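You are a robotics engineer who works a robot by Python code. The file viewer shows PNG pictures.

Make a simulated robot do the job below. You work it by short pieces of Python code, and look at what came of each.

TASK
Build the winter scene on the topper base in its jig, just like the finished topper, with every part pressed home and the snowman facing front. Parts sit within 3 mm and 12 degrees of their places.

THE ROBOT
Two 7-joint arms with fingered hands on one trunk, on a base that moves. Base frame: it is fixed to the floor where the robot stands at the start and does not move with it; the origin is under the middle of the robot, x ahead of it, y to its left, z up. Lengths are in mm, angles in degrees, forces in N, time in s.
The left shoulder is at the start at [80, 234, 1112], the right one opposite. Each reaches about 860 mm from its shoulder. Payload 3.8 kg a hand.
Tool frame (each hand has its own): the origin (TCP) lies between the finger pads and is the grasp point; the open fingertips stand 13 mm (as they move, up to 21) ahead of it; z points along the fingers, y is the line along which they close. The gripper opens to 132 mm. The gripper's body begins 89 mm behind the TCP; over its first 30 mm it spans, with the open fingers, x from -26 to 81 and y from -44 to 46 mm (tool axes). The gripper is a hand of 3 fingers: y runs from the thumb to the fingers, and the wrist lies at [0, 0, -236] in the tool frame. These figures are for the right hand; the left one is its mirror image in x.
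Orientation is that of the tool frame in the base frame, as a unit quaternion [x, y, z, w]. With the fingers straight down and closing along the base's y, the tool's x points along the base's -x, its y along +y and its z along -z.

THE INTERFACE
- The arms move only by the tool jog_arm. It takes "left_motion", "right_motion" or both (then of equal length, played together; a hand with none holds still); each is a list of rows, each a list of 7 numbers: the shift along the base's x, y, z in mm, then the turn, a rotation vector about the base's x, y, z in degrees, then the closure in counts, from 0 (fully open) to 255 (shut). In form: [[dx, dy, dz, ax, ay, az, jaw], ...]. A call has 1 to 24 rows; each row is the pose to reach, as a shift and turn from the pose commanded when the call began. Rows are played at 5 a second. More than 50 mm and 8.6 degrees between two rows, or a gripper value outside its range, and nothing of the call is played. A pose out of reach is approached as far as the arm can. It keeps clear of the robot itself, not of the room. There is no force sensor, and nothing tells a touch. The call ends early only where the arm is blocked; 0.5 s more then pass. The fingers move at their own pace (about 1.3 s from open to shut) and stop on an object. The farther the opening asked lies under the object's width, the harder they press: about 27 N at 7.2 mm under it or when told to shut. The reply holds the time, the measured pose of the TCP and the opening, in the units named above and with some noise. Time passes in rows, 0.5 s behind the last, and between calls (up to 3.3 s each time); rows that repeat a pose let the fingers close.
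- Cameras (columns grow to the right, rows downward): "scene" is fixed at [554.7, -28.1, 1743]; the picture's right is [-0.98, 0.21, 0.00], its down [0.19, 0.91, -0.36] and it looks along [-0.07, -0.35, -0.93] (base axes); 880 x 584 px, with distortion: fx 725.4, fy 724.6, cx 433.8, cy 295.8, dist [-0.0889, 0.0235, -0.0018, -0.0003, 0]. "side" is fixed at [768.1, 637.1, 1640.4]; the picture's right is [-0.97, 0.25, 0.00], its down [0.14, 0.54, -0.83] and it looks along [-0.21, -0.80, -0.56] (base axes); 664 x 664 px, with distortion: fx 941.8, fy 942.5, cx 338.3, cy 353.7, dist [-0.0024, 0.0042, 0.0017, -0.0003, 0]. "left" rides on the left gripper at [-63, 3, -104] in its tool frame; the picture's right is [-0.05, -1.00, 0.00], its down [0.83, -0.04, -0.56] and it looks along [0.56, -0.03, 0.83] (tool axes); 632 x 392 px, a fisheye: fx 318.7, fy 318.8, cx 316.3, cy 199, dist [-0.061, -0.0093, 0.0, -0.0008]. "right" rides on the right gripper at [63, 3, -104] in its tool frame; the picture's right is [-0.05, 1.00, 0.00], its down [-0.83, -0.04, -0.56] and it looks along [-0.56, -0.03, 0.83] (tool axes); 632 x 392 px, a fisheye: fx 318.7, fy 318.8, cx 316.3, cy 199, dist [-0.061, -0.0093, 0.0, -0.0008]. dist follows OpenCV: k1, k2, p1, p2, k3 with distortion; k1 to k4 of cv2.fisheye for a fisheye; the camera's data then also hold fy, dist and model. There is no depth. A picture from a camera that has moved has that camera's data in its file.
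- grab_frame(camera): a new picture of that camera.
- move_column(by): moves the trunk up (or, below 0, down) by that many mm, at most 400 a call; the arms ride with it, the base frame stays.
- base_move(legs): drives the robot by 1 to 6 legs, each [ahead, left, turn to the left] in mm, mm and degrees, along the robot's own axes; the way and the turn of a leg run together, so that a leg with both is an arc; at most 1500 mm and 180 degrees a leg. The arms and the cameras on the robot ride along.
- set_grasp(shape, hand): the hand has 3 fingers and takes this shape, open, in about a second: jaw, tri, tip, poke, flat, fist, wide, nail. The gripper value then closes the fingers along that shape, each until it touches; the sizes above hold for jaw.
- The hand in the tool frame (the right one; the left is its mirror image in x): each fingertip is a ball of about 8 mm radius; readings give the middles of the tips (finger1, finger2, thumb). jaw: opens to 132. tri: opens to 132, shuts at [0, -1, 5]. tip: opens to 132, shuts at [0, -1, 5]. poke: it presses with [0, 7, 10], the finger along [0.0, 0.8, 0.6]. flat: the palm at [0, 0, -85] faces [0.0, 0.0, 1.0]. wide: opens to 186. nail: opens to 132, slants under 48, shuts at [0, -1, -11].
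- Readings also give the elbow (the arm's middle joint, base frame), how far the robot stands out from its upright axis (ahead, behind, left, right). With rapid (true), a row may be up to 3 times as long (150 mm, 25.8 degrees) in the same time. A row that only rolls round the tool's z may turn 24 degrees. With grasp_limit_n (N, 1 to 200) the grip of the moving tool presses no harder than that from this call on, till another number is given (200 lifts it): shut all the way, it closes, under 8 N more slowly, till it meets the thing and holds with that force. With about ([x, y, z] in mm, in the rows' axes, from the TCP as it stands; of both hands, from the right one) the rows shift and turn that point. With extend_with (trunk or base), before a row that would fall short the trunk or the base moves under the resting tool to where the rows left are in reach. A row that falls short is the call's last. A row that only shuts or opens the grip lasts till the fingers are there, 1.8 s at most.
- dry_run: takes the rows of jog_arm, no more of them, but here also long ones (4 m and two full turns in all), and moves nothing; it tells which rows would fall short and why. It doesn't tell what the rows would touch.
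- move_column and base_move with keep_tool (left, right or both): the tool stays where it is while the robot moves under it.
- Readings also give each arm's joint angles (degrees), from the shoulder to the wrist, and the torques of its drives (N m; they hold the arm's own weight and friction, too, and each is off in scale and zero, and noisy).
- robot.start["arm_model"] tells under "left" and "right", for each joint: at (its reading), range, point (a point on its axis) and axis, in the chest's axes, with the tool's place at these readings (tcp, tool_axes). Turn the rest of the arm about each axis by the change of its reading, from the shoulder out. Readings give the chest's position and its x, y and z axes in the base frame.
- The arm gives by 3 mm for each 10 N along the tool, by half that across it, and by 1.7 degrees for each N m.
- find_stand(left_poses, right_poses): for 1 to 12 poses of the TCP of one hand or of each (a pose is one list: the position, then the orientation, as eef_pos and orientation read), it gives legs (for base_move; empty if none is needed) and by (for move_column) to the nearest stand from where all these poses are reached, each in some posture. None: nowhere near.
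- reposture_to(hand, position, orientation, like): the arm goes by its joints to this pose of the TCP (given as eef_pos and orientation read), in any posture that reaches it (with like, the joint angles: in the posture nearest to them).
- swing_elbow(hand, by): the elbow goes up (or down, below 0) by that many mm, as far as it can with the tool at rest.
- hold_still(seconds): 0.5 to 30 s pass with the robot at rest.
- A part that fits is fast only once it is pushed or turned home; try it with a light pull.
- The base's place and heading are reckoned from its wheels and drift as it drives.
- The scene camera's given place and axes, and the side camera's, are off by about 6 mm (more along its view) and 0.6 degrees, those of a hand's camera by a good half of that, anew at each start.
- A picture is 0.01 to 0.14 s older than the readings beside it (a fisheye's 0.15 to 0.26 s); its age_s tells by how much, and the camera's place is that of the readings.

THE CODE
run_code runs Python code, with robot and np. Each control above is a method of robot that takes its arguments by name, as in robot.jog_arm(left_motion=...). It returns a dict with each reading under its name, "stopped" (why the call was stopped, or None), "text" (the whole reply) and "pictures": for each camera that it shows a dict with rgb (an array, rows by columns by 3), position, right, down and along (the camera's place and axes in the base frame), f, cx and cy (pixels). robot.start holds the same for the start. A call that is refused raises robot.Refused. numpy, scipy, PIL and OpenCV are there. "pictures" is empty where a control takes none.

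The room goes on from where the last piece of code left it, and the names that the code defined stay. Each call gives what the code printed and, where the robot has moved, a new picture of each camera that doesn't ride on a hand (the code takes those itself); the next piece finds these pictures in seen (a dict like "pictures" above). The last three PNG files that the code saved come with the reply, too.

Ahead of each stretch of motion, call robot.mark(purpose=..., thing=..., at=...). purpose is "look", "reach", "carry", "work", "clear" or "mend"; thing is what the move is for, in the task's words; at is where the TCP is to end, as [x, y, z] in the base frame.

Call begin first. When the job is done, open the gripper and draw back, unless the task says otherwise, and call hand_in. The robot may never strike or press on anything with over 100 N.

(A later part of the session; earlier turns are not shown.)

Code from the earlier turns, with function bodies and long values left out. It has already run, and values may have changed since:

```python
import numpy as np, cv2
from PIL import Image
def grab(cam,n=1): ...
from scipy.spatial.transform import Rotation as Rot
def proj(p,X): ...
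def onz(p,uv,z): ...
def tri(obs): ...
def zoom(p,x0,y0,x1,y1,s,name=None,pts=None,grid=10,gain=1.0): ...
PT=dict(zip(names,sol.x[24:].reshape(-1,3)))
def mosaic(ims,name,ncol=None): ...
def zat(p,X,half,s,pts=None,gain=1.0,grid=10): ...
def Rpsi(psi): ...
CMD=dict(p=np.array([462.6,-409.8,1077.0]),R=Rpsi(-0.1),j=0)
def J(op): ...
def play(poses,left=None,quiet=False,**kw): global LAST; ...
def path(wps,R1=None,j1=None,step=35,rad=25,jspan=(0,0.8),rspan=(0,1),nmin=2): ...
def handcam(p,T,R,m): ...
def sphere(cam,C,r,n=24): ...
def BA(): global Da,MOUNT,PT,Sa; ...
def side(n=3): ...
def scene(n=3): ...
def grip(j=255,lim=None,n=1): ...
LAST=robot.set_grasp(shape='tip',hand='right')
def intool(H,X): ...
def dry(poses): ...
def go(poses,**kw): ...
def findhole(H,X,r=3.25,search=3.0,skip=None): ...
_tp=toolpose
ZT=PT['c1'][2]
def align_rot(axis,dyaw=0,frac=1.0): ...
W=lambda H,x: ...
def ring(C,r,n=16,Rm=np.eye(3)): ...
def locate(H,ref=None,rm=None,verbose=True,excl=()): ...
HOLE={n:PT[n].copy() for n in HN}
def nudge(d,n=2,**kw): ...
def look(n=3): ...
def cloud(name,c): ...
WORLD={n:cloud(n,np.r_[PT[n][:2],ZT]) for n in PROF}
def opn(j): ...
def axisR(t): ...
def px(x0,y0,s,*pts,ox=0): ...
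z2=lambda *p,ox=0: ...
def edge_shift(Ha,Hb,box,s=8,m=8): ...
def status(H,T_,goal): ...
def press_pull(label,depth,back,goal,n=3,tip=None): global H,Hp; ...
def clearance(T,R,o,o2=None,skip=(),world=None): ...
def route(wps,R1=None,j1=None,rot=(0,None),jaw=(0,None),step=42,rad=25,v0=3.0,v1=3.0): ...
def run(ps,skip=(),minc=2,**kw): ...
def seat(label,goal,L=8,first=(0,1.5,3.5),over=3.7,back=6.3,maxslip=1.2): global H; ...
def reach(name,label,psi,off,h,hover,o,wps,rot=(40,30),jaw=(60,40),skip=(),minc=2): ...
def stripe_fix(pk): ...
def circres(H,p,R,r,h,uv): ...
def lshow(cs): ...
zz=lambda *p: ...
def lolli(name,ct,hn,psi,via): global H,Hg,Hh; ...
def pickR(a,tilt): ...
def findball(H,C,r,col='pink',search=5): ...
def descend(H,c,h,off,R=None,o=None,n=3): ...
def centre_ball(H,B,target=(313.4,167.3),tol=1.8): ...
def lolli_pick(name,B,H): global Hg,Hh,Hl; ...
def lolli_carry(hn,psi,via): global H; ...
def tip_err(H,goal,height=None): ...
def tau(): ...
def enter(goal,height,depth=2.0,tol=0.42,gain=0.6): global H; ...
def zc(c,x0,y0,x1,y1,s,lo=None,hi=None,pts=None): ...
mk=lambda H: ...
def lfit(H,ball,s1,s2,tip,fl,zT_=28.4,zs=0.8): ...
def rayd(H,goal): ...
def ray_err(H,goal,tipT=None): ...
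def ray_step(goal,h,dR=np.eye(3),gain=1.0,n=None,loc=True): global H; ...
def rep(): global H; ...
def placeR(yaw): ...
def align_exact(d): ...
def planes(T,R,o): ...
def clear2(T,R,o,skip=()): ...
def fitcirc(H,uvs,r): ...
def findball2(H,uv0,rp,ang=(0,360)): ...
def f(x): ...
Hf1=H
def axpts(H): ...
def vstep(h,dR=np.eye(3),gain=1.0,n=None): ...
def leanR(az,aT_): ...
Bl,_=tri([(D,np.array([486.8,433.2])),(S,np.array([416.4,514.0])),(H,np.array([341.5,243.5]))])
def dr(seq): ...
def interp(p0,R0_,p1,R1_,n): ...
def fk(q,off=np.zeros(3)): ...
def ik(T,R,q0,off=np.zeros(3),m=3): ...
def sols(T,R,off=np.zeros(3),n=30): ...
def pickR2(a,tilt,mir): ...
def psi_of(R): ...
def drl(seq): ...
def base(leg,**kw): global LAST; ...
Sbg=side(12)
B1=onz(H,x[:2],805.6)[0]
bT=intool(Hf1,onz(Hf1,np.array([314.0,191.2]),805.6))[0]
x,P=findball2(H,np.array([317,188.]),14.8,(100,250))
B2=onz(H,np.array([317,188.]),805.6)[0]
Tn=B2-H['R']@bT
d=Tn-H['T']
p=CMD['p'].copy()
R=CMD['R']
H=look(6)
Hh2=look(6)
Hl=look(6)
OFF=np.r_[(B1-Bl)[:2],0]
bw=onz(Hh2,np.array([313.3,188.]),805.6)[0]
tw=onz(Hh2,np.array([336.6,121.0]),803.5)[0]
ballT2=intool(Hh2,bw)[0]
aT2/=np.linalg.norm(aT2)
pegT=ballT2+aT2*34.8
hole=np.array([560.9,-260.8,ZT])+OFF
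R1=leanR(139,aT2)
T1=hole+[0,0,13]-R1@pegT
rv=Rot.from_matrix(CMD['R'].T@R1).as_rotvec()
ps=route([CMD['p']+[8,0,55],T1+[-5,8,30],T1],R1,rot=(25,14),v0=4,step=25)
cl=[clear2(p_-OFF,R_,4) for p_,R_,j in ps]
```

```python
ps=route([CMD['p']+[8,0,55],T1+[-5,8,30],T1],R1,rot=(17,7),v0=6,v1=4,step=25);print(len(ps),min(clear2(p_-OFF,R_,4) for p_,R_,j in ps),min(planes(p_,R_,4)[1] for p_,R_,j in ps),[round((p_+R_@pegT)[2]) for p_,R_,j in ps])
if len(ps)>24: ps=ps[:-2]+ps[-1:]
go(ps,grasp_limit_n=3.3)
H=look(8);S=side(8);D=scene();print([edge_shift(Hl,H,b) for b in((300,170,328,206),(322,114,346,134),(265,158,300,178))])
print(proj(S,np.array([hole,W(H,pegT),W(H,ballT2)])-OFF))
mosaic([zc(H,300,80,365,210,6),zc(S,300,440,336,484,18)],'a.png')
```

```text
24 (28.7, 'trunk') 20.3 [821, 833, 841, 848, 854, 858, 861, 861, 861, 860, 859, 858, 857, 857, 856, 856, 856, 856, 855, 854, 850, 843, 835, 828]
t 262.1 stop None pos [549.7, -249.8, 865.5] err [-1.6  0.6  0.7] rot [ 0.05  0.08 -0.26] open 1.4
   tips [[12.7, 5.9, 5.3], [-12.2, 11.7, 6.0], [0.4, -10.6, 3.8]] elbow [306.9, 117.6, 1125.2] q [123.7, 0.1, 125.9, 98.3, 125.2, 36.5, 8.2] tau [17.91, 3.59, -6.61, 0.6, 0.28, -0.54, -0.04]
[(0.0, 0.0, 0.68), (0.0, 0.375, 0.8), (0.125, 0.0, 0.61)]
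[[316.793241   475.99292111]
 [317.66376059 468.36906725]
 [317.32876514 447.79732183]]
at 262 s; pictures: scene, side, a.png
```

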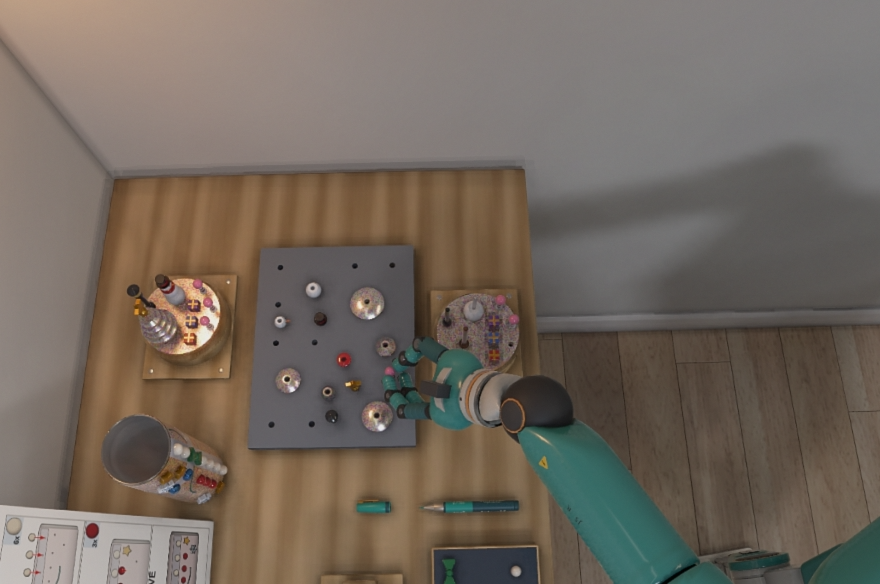

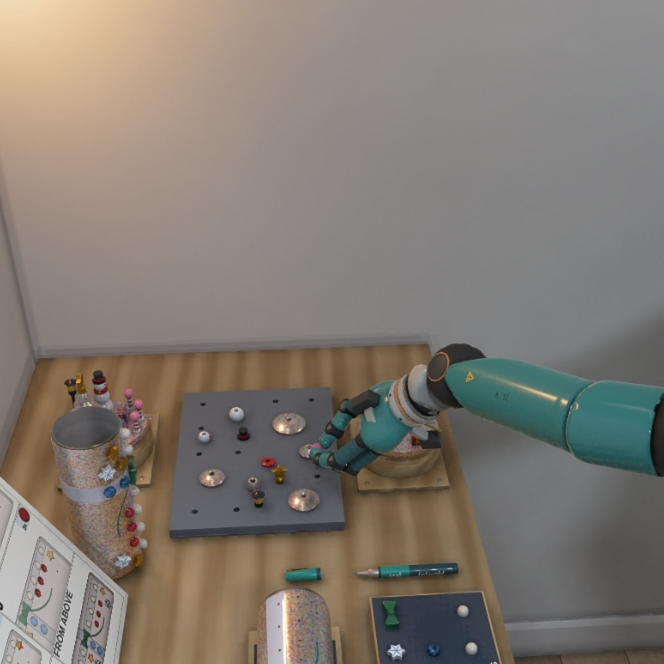

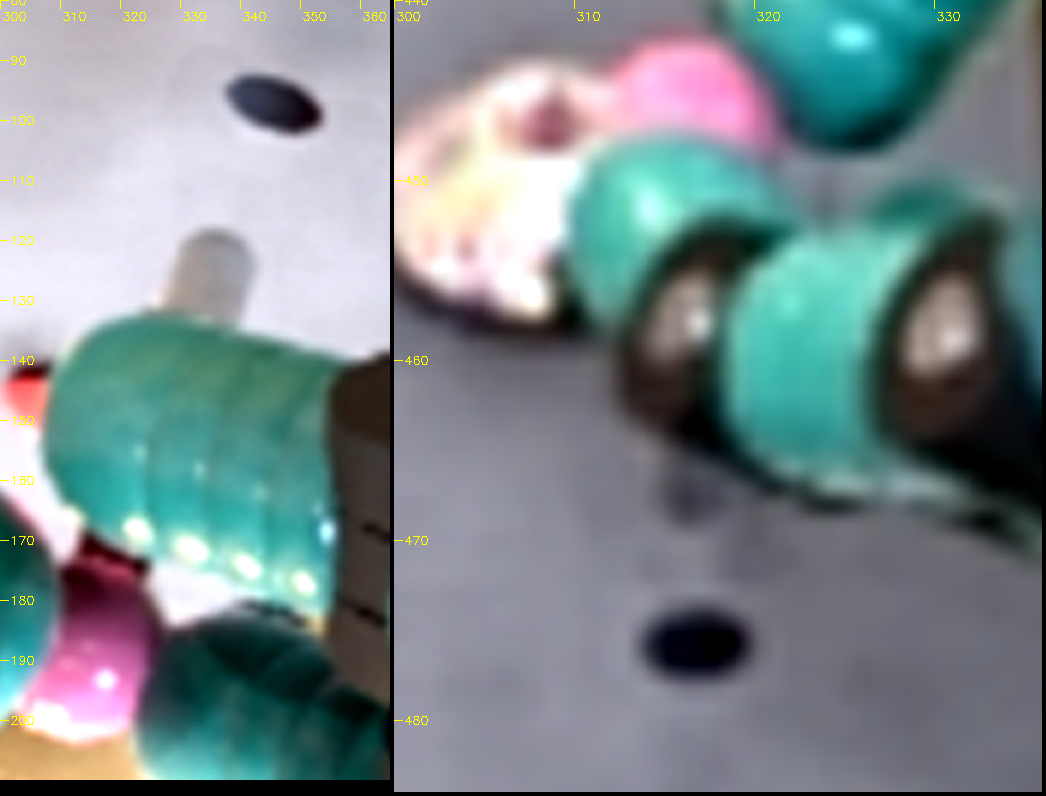

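```python
def shifted(C,uvC,H,uvH,z):
    """fixed camera C moved so that it agrees with the hand camera on a known point"""
    X=onz(H,np.array(uvH),z)[0];Y=onz(C,np.array(uvC),z)[0];return dict(C,position=C['position']+X-Y),X
S2,hw=shifted(S,[316.7,475.8],H,[345.8,97.3],ZT);print(hw,S2['position']-S['position'])
tp_,r2=tri([(S2,np.array([316.6,467.9])),(H,np.array([336.3,121.0]))]);bl_,r3=tri([(S2,np.array([316.5,446.8])),(H,np.array([313.5,188]))])
print(tp_-hw,r2,bl_-hw,r3,W(H,pegT)-hw)
d=hw-(tp_*0.6+0.4*np.r_[bl_[:2],bl_[2]-34.8]);print(d)
play(path([CMD['p']+[d[0],d[1],d[2]*0.5],CMD['p']+d+[0,0,2.8]],step=4,rad=3,nmin=4))
H=look(8);S=side(10)
mosaic([zc(S,304,448,332,484,18),zc(H,315,100,360,140,14)],'a.png')
```

```text
[ 560.90582127 -254.43309216  814.60379468] [-0.02450227  6.76290832  0.        ]
[-0.01801345 -0.35313481 13.88906501] [array([-0.1, -0.3]), array([ 0.7, -0.5])] [-0.43377969 -0.35216145 48.65158512] [array([0. , 0.2]), array([-0.5,  0.3])] [ 0.63860714 -0.81008441 13.33051938]
[  0.18431995   0.35274546 -13.87407305]
t 263.4 stop None pos [550.3, -250.2, 853.6] err [-1.2 -0.2 -0.1] rot [ 0.05  0.08 -0.26] open 1.4
   tips [[12.7, 5.9, 5.3], [-12.2, 11.7, 6.0], [0.4, -10.6, 3.8]] elbow [306.7, 119.1, 1119.2] q [122.3, -0.3, 125.9, 97.8, 126.9, 36.3, 7.7] tau [16.71, 3.16, -6.57, 0.9, 0.37, -0.54, -0.05]
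at 263 s; pictures: scene, side, a.png
```

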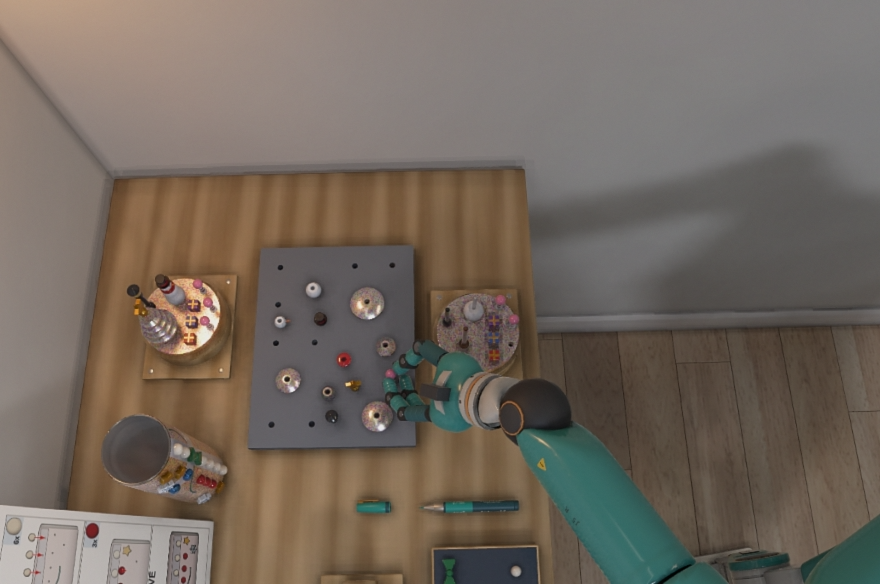

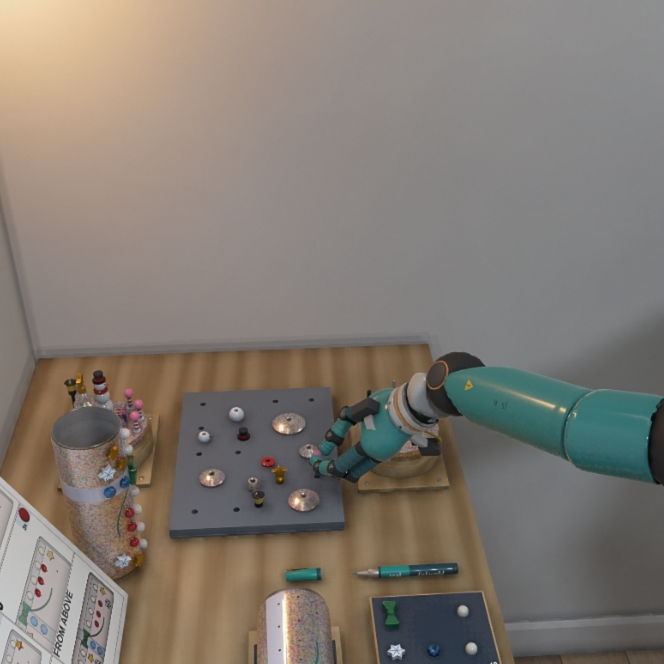

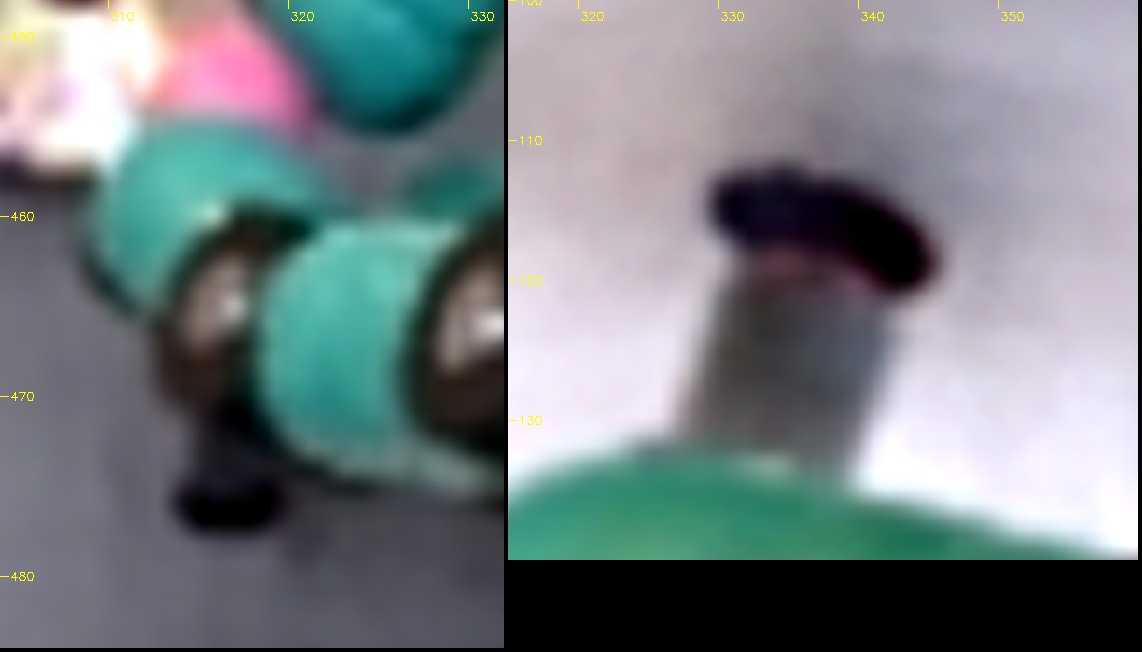

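```python
Hhov=H
nudge([0,0,-5],3,quiet=True);H=look(4);sl=edge_shift(Hhov,H,(300,170,328,206));print(sl,(H['T']-CMD['p']).round(1))
Ha=H
if max(abs(sl[0]),abs(sl[1]))<1 and (H['T']-CMD['p'])[2]<1.8:
    nudge([0,0,-4],2,quiet=True);H=look(4);sl=edge_shift(Hhov,H,(300,170,328,206));print(sl,(H['T']-CMD['p']).round(1))
mosaic([zc(c,300,100,360,210,6) for c in(Ha,H)],'a.png')
```

```text
(0.0, 0.0, 0.88) [-0.3  1.   0.4]
(0.0, 0.0, 0.91) [-0.5  0.8  0.3]
at 265 s; pictures: scene, side, a.png
```

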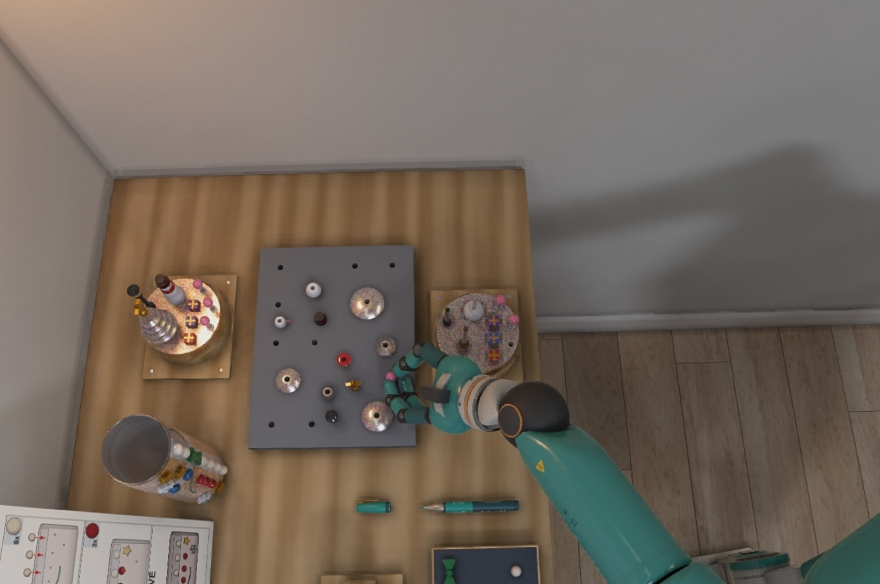

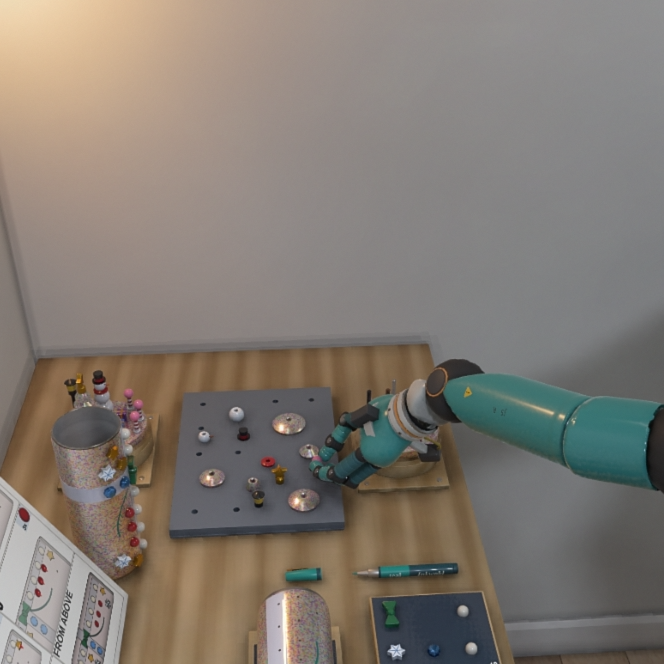

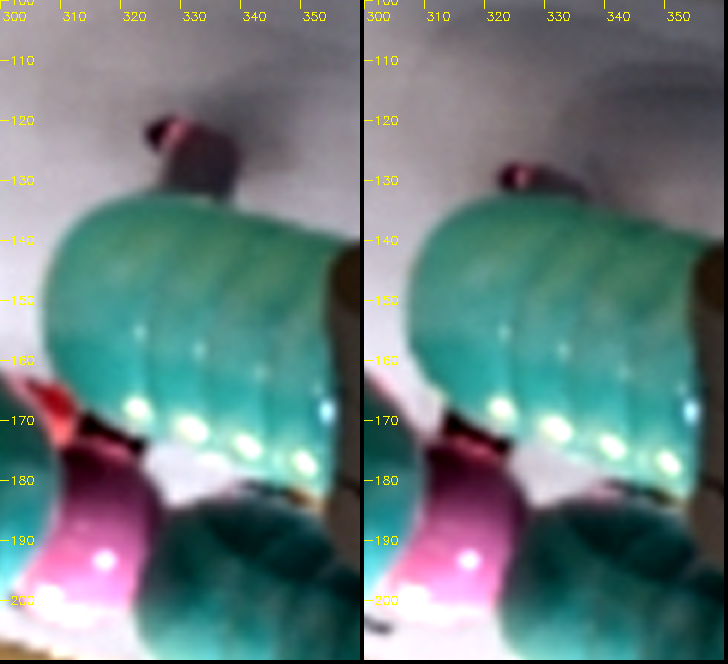

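```python
OFF=np.r_[(hw-np.array([560.9,-260.8,ZT]))[:2],0];print(OFF);YAW=0.0
def look(n=3):
    for i in range(2): robot.grab_frame(camera='right')
    p=grab('right',n);p['st']=LAST;T,R=_tp(p)
    R=Rot.from_matrix([R,CMD['R']]).mean().as_matrix();T=T-OFF
    c=handcam(p,T,R,MOUNT);c['T']=T;c['R']=R;c['cmd']=dict(CMD);del c['all'];return c
CMD['p']=CMD['p']-OFF
R=CMD['R'];play([(CMD['p']+[0,0,1],R,J(15))],quiet=True)
Bw=np.array([560.9,-260.8,ZT+25.3]);WORLD['lB']=cloud('lA',np.r_[Bw[:2],ZT]);PT['lB']=Bw
Rn=Rpsi(45);Tn=Bw+[0,0,5+14]-Rn@[5.7,1.0,0]
ps=route([CMD['p']-R[:,2]*26+[0,0,8],Tn+[0,0,10],Tn],Rn,J(20),rot=(12,5),v0=4,rad=15)
print(len(ps),[clear2(p_,R_,opn(j))[0] for p_,R_,j in ps],dry(ps))
T3=HOLE['hl3']+[0,0,28]-Rn@[5.7,1,0]
print(dr([ps[3][:2],ps[-1][:2],(Tn-[0,0,15],Rn),(Tn+[0,0,60],Rn),(T3+[0,0,60],Rn),(T3,Rn)]))
```

```text
[5.82126668e-03 6.36690784e+00 0.00000000e+00]
11 [6.0, 12.5, 15.2, 17.5, 10.8, 4.7, 7.0, 13.5, 13.3, 11.2, 7.2] every row is in reach
ok
at 266 s; pictures: scene, side
```

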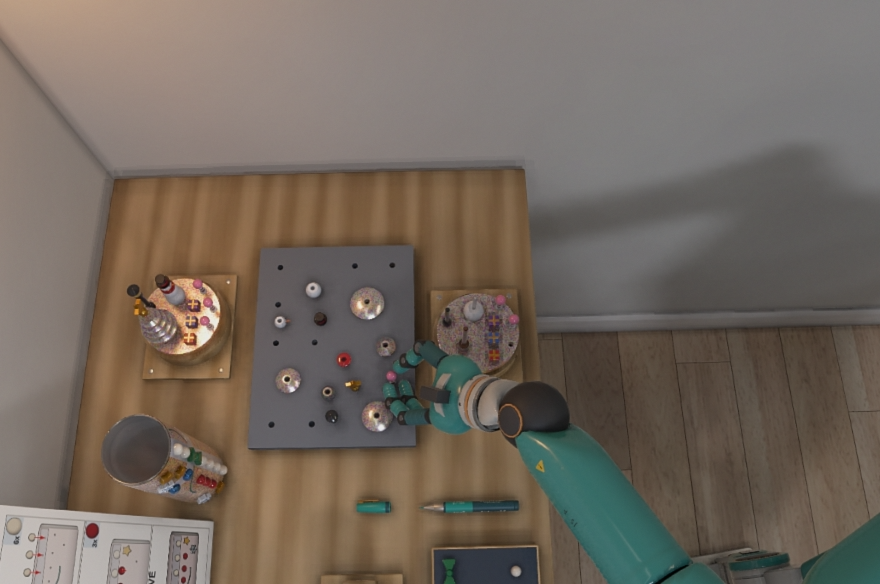

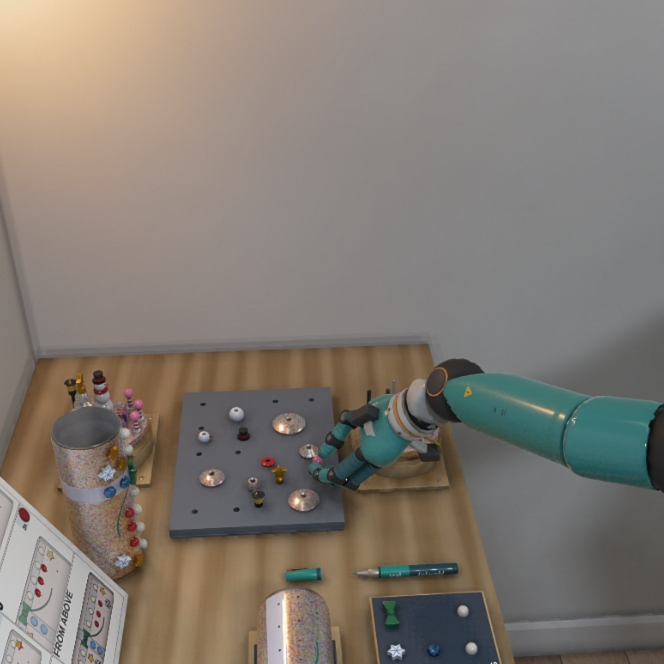

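```python
ps=route([CMD['p']-R[:,2]*24+[0,0,10],CMD['p']-R[:,2]*24+[8,0,34],Tn+[0,0,22],Tn],Rn,J(20),rot=(25,12),v0=4,rad=15)
cl=[clear2(p_,R_,opn(j)) for p_,R_,j in ps];print(len(ps),cl)
if min(cl[1:])[0]>6.5:
    go(ps);H=look(6)
    uv,k=findball(H,Bw,6.47);B=onz(H,uv,ZT+25.3)[0];print(uv,k,B,(H['T']-CMD['p']).round(1))
    Image.fromarray(zat(H,B,45,8,pts=sphere(H,B,6.47,12),gain=1.3)).save('a.png')
```

```text
13 [(5.6, 'lB'), (15.9, 'lB'), (24.1, 'lB'), (29.5, 'lB'), (27.5, 'trunk'), (23.9, 'trunk'), (22.8, 'trunk'), (24.2, 'trunk'), (28.4, 'lB'), (23.7, 'lB'), (18.4, 'lB'), (11.4, 'lB'), (7.2, 'lB')]
t 268.9 stop None pos [563.7, -249.9, 859.8] err [-1.9  7.6  0.9] rot [-0.45  0.19 -0.23] open 19.4
   tips [[12.0, 18.0, 5.1], [-12.3, 18.1, 5.0], [-0.5, -19.0, 4.6]] elbow [319.8, -77.1, 1112.9] q [112.3, 33.1, 118.1, 32.5, 78.0, 84.9, 4.7] tau [19.35, 3.99, -3.08, 0.57, 0.16, -0.13, -0.12]
[309.17968813 150.49953899] 0.9726662355501174 [ 561.30595879 -261.6485333   839.90379468] [-1.4  0.9  0.6]
at 269 s; pictures: scene, side, a.png
```

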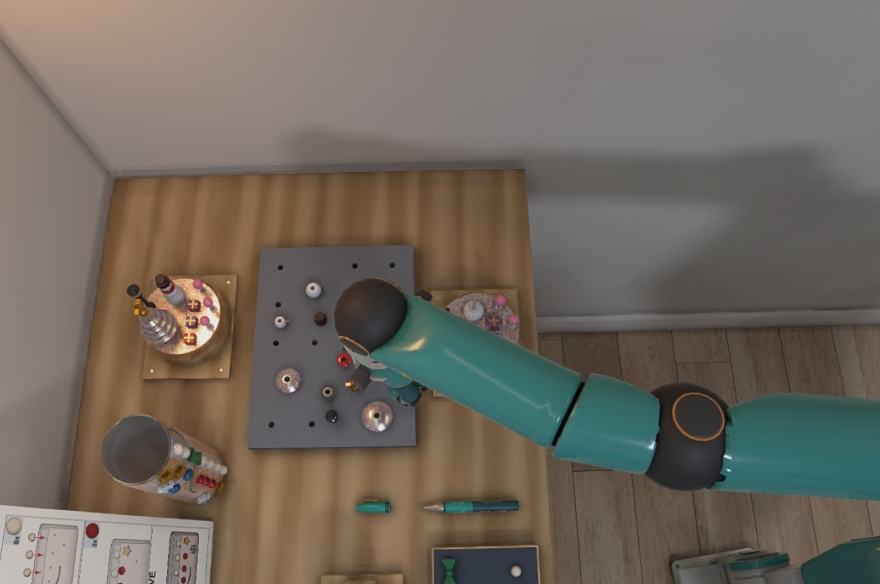

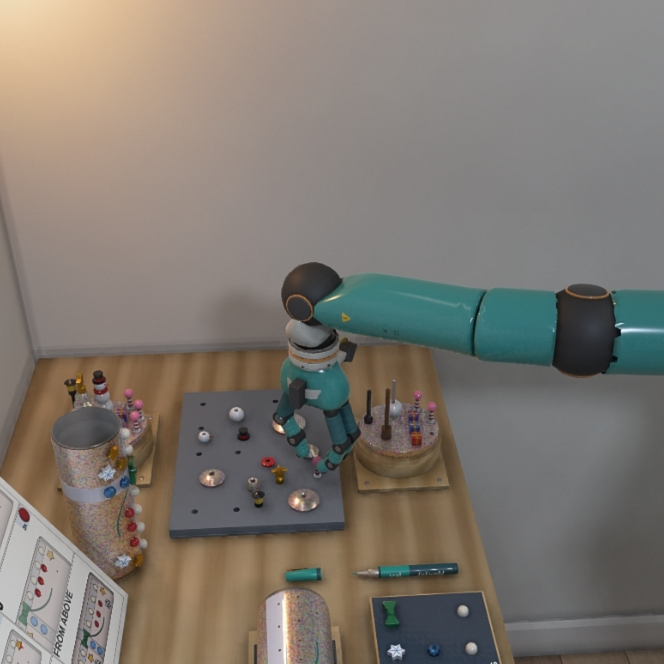

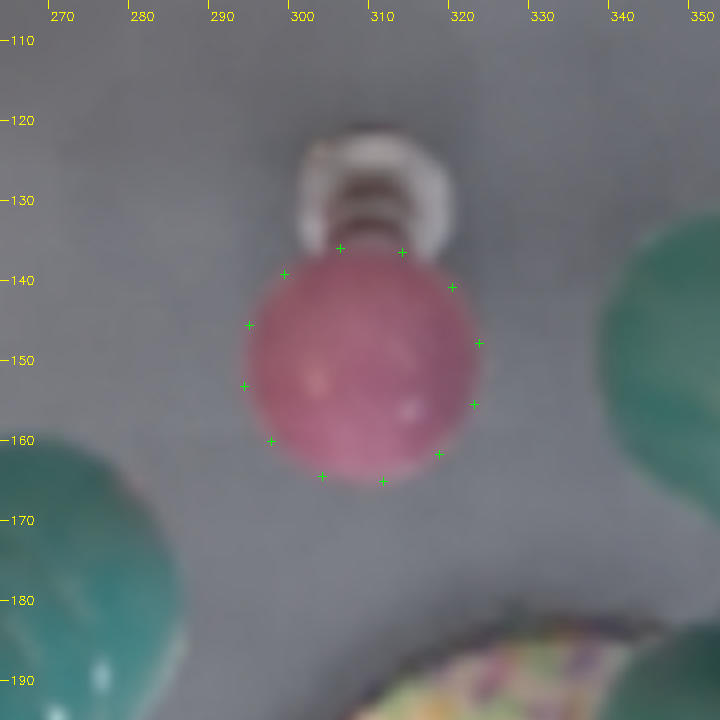

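```python
robot.mark(purpose="reach",thing="lollipop",at=(CMD['p']-[0,0,14]).round(1).tolist())
Hg=centre_ball(descend(H,B,29.8,[5.6,1.5],o=16.5),B,target=(314.8,169.0),tol=1.7)
uv,k=findball(Hg,W(Hg,np.array([5.6,1.5,4.8])),6.47);print(uv,k,(Hg['T']-CMD['p']).round(1))
if abs(uv[0]-314.8)<2 and abs(uv[1]-169)<2:
    grip(255,4);Hh=look(6);WORLD.pop('lB')
    robot.mark(purpose="carry",thing="lollipop",at=(HOLE['hl3']+[0,0,30]).round(1).tolist())
    play([(CMD['p']+[0,0,s],CMD['R'],255) for s in(1.5,4,9,16)]);Hl=look(8);Sl=side(8)
    uv,k=findball(Hl,W(Hl,np.array([5.7,1.5,4.5])),6.47);print('held',uv.round(1),[edge_shift(Hh,Hl,b) for b in((285,160,305,200),(320,128,345,150))])
    mosaic([zoom(c_,280,115,355,200,5.5,gain=1.3) for c_ in(Hg,Hh,Hl)],'a.png')
    mosaic([zc(Hl,296,118,340,192,12,hi=170),zc(Sl,304,450,330,486,18)],'b.png')
```

```text
ball px [316.8 166.5] size 0.981 off [-1.39 -0.16  0.  ] h 30.9
ball px [317.1 167.5] size 0.989 off [-1.09  0.22  0.  ] h 30.7
ball px [316.6 168. ] size 0.989 off [-0.81  0.23  0.  ] h 30.9
[314.4695296  169.00012398] 0.9799132928590268 [0.6 0.3 1.1]
t 272.1 stop None pos [566.2, -252.9, 846.0] err [0.6 6.6 1.6] rot [-0.41  0.08 -0.33] open 3.3
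   tips [[11.1, 12.3, 5.9], [-12.0, 4.9, 4.1], [0.2, -9.9, 3.8]] elbow [318.2, -86.6, 1104.6] q [110.3, 33.9, 118.6, 30.0, 78.7, 84.0, 5.9] tau [18.43, 4.09, -2.82, 0.23, 0.05, -0.04, -0.1]
t 273.3 stop None pos [565.2, -252.3, 861.1] err [-0.4  7.2  0.7] rot [-0.41  0.08 -0.23] open 3.3
   tips [[11.1, 12.3, 5.9], [-12.0, 4.9, 4.1], [0.2, -9.9, 3.8]] elbow [316.2, -82.3, 1115.8] q [112.1, 33.7, 117.9, 31.4, 78.2, 85.2, 5.2] tau [19.14, 4.81, -3.6, -0.1, -0.04, 0.0, -0.01]
held [316.5 170.6] [(3.0, 0.125, 0.77), (0.875, -0.125, 0.55)]
at 273 s; pictures: scene, side, a.png, b.png
```

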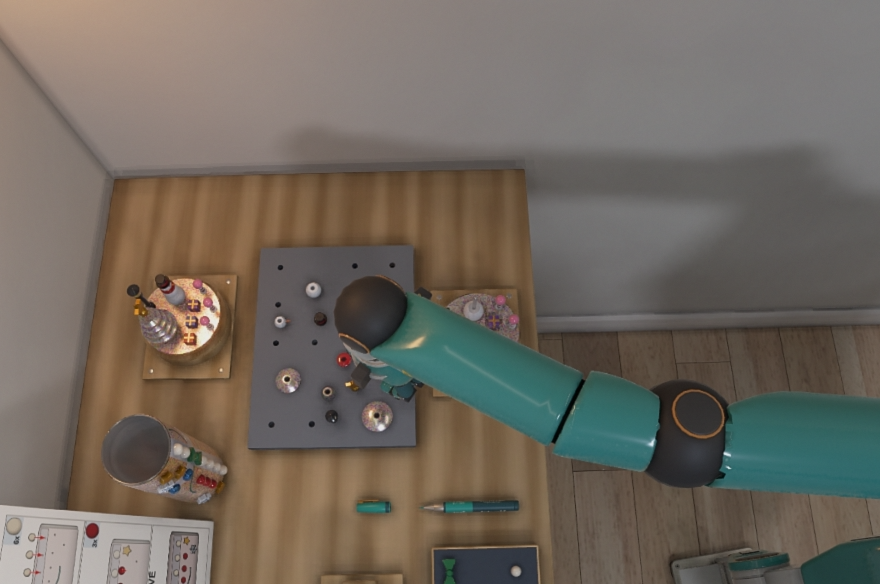

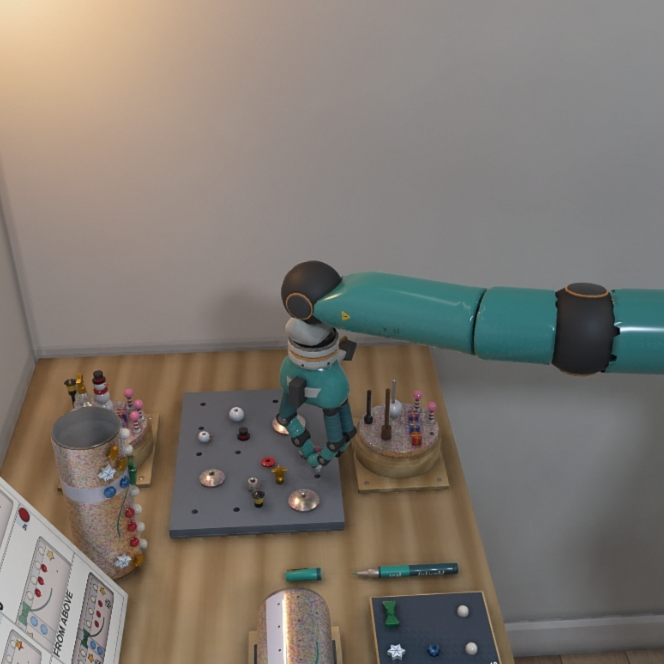

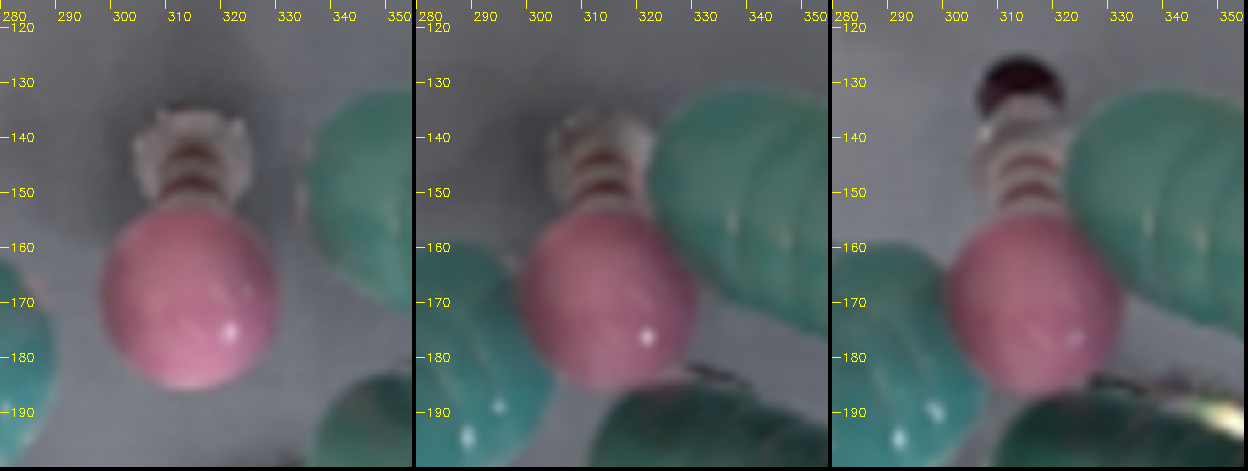

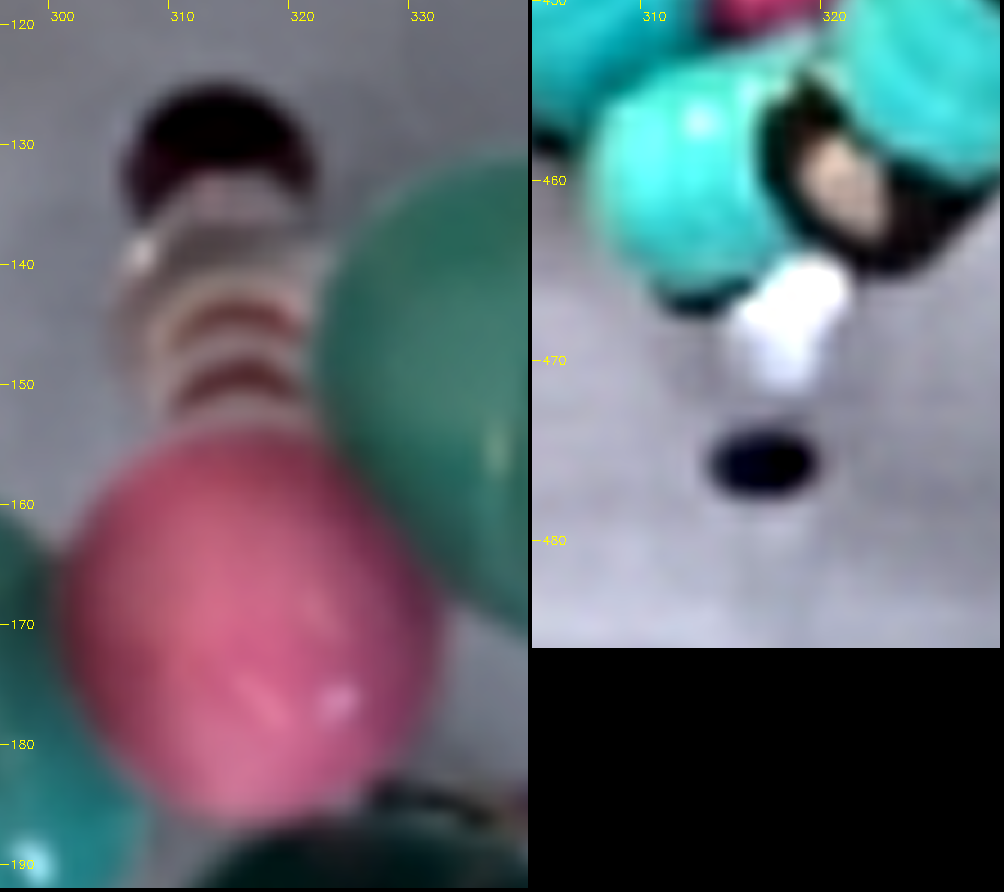

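```python
q=lambda *p:px(296,118,12,*p)
p,Rl=lfit(Hl,q((62,570),(90,500),(145,450),(230,425),(300,432),(444,640),(435,705),(395,770),(330,810),(250,826),(180,812),(110,760)),q((238,312)),q((245,373)),q((172,205),(195,178),(235,170),(275,178),(300,205)),q((110,320),(118,270),(118,375),(145,415),(150,235)),zT_=29.5,zs=0.2)
pegT=intool(Hl,p-Rl[:,2]*9.8)[0];botT=intool(Hl,p)[0];BOX=[(307,139,321,154),(300,152,334,188)]
R1=align_rot(Rl[:,2],-3)@CMD['R'];T1=HOLE['hl3']+[0,0,12]-R1@pegT
print(clear2(T1-[0,0,23],R1,5),clear2(T1-[0,0,22],R1,14),clear2(T1,R1,5))
ps=route([np.r_[CMD['p'][:2],895],np.array([490,-205,916.]),T1+[12,22,20],T1+[0,0,10],T1],R1,rot=(15,50),v0=4,step=28)
c=min(clear2(p_,R_,4) for p_,R_,j in ps);print(c,len(ps))
if c[0]>6:
    go(ps);H=look(10);S=side(10);print([edge_shift(Hl,H,b) for b in BOX+[(285,160,305,200),(320,128,345,150)]])
    H=locate(H)
    goal=(findhole(H,HOLE['hl3'])[0]+HOLE['hl3'])/2;print(goal,W(H,pegT)-goal,proj(S,np.array([goal,W(H,pegT),W(H,botT)])))
    mosaic([zc(H,296,112,340,188,10,hi=200,pts=proj(H,ring(goal,3.4,8))),zc(S,418,410,444,440,22),zc(Sbg,418,410,444,440,22)],'a.png')
```

```text
base [ 561.67 -260.53  831.88] axis [-0.03   0.006  1.   ] res 2.2 
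ball in tool [[4.24 1.84 4.03]] tip [[ 3.54  1.02 39.11]] [[315.5 137.5]]
(3.2, 'blue') (3.3, 'blue') (16.5, 'lC')
(15.0, 'trunk') 12
t 276.2 stop None pos [404.9, -262.8, 898.9] err [-1.4  6.4 -0.2] rot [-0.17  0.14  0.09] open 3.0
   tips [[11.1, 12.3, 5.9], [-12.0, 4.9, 4.1], [0.8, -11.3, 3.6]] elbow [320.4, 14.9, 1178.3] q [126.3, 19.5, 115.7, 88.1, 75.8, 81.2, -29.6] tau [16.21, 1.78, -6.19, 0.48, 0.06, -0.14, -0.13]
[(0.125, -0.25, 0.58), (-0.125, 0.125, 0.73), (-0.125, -0.125, 0.78), (0.125, -0.125, 0.59)]
locate [-0.24  1.    0.16 -0.09  0.04  0.75] px 12495 ncc 0.8
[ 402.26716086 -270.25013399  848.06102784] [-2.16287017 -0.495322   12.67472718] [[430.45400641 432.36886455]
 [432.40875453 424.44537623]
 [432.82039395 418.63515915]]
at 276 s; pictures: scene, side, a.png
```

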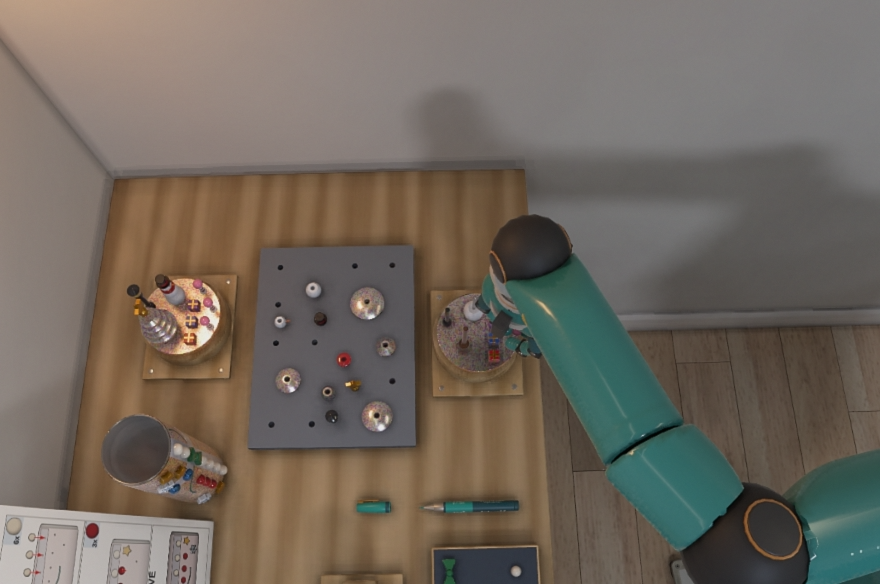

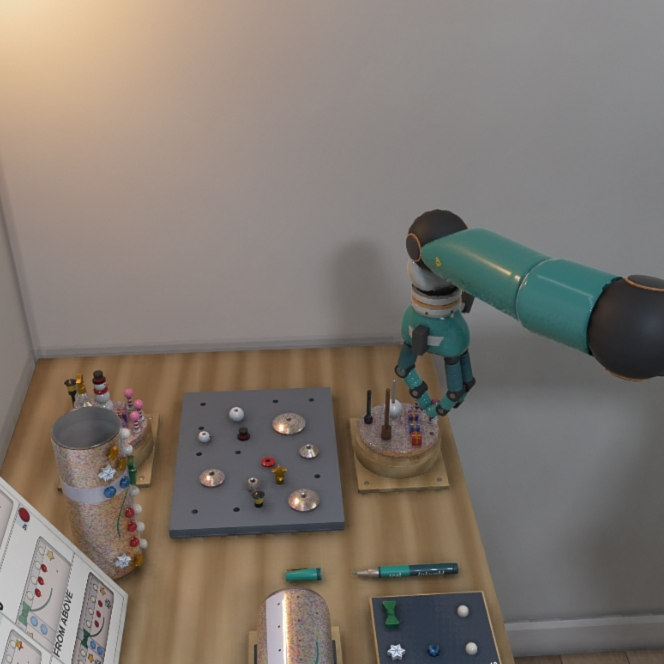

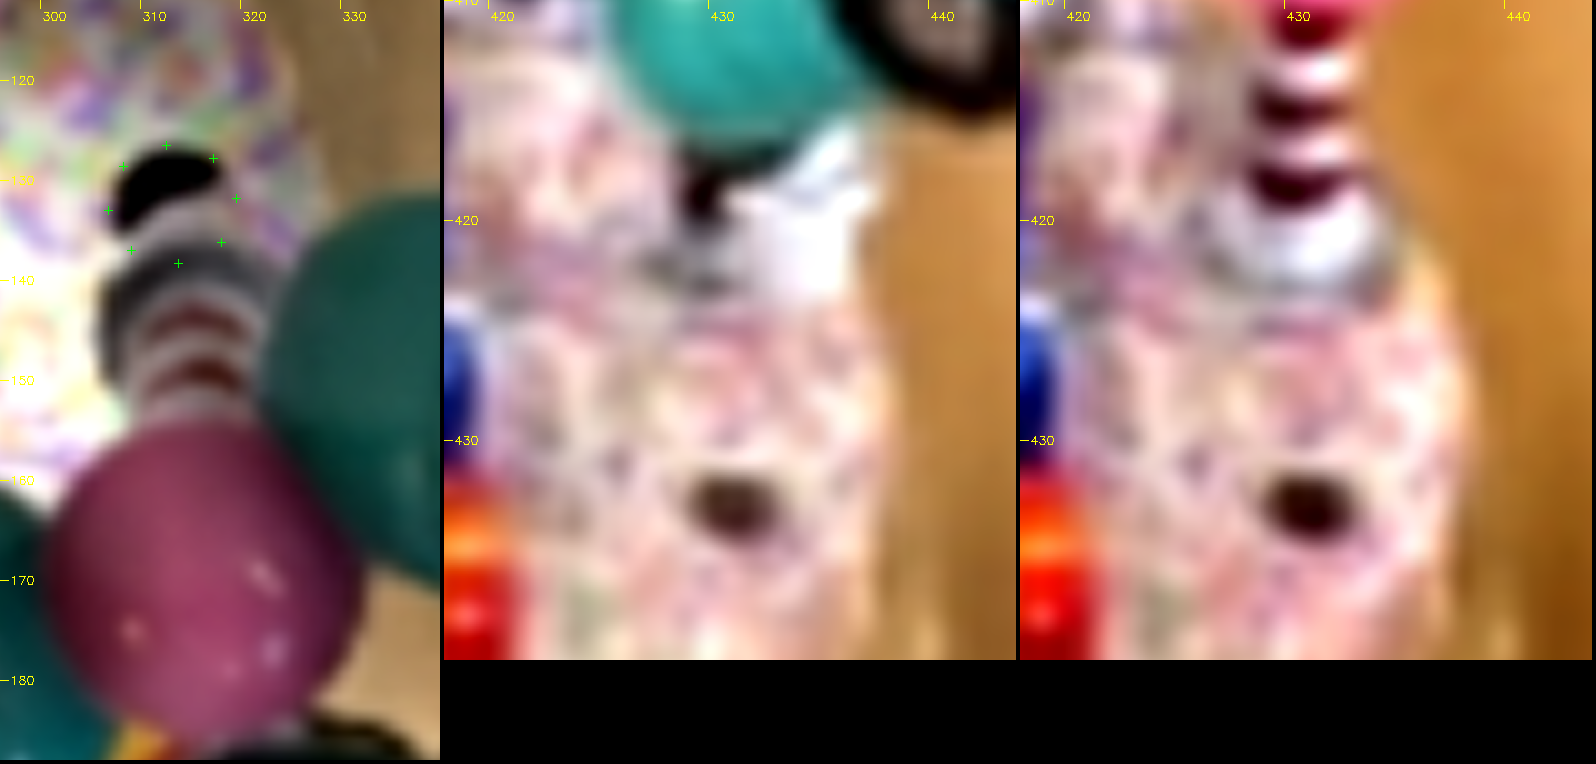

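```python
Hhov=H;print(ray_err(H,goal),rayd(H,goal))
ray_step(goal,7.5,n=2)
S1=side(10);H1=H
e=ray_err(H,goal);lag=(H['T']-CMD['p'])[2]
ray_step(goal,4.0+max(0,lag-0.5),gain=0.7,n=2)
S=side(10);print(proj(S,np.array([W(H1,pegT),W(H,pegT),W(H,botT)]))+[0.75,0.7])
df=lambda S:dict(S,rgb=np.clip(128+2.5*(S['rgb'].astype(float)-Sbg['rgb'].astype(float)*np.median(S['rgb'][426:438,421:427]/Sbg['rgb'][426:438,421:427])),0,255).astype(np.uint8))
mosaic([zc(H,296,112,340,188,9,hi=200,pts=proj(H,ring(goal,3.4,8))),zc(S,420,414,442,440,22),zoom(df(S),420,414,442,440,22)],'a.png')
```

```text
[ 1.37356167  2.60659687 12.67472718] [-0.27901443 -0.24473259  1.        ]
ray err,h [0.   1.26 8.06] slip [(0.125, 0.0), (0.0, 0.0)] tau [15.55 -5.91] lag [-2.   0.9  1.2]
ray err,h [-0.92  0.99  4.35] slip [(0.125, 0.0), (0.0, 0.0)] tau [15.62 -5.92] lag [-2.8  1.7  0.8]
[[433.00477629 427.70754894]
 [432.92304529 430.20306304]
 [433.33192903 424.43302335]]
at 278 s; pictures: scene, side, a.png
```

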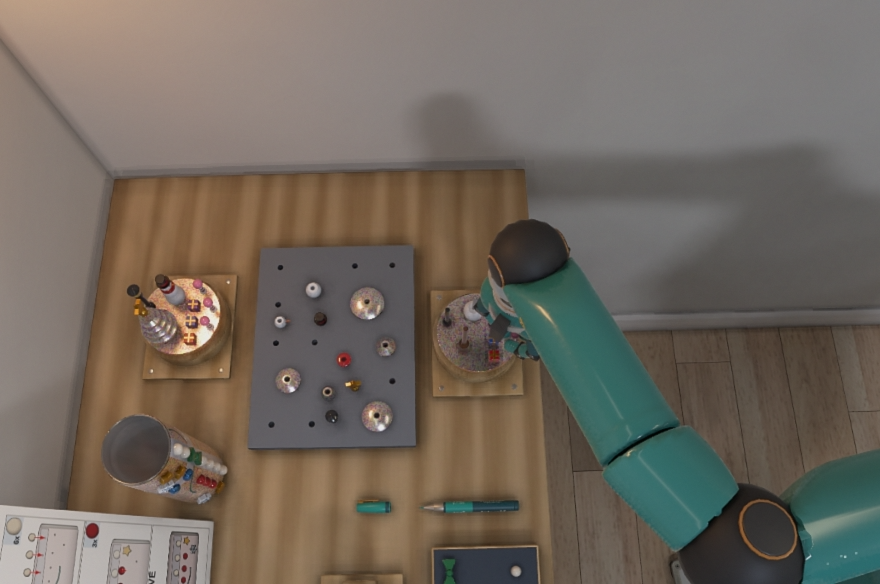

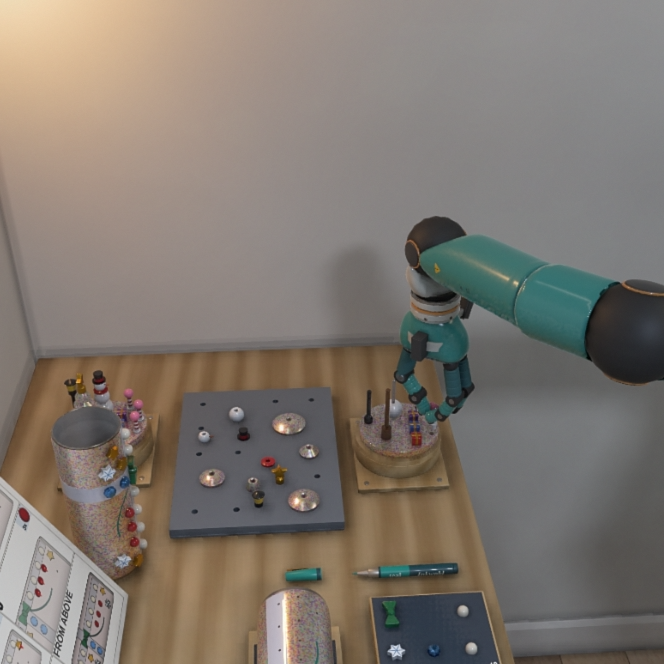

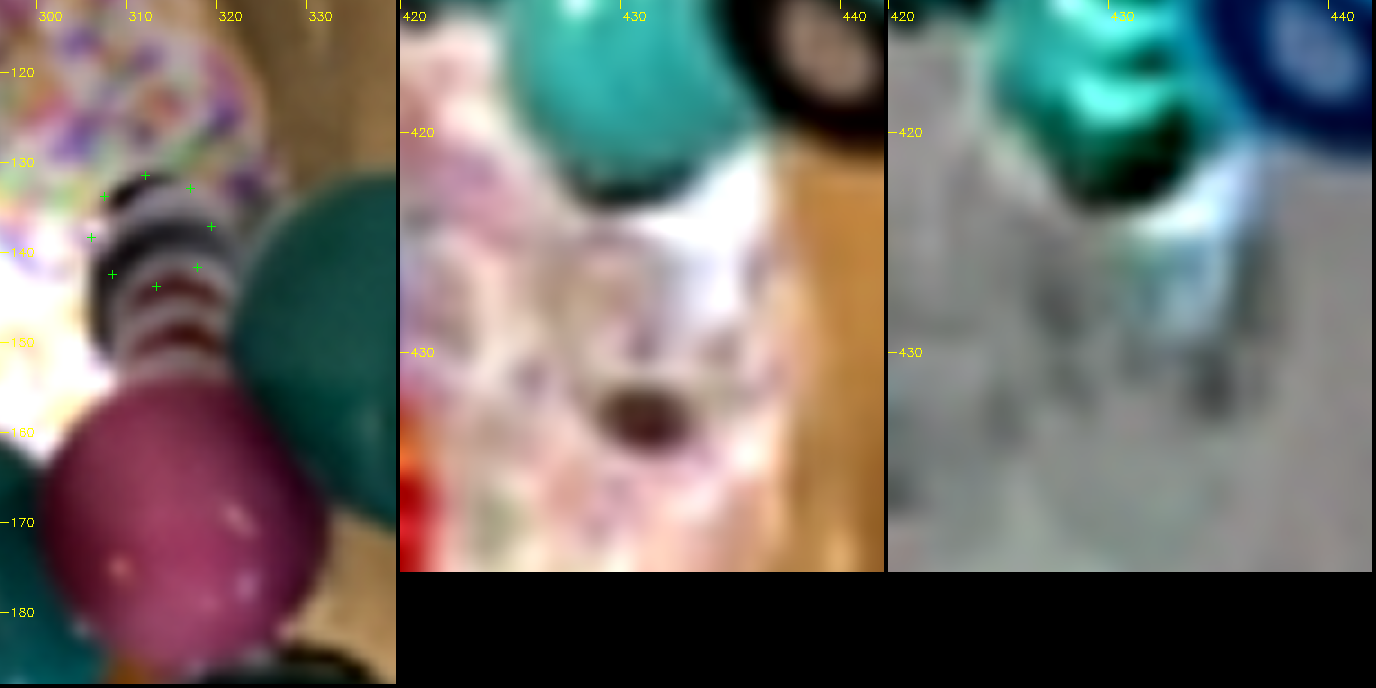

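```python
def rstep(dz,gain=0.7,n=2):
    e=ray_err(H,goal);r=rayd(H,goal)
    nudge(-r*dz-gain*np.r_[e[:2],0],n,quiet=True);return rep()
e,sl=rstep(1.6,0.75)
if sl<0.6 and np.linalg.norm(e[:2])>0.4 and e[2]>1.2: e,sl=rstep(1.0,0.6,1)
mosaic([zc(H,296,112,340,188,9,hi=200),zc(H,296,112,340,188,9,hi=200,pts=proj(H,ring(goal,3.4,8)))],'a.png')
```

```text
ray err,h [-0.32  0.32  2.47] slip [(0.125, 0.0), (0.0, 0.0)] tau [16.12 -6.21] lag [-2.7  1.8  0.6]
ray err,h [0.28 0.02 1.85] slip [(0.125, 0.0), (0.0, 0.0)] tau [16.19 -6.3 ] lag [-2.5  1.6  0.9]
at 278 s; pictures: scene, side, a.png
```

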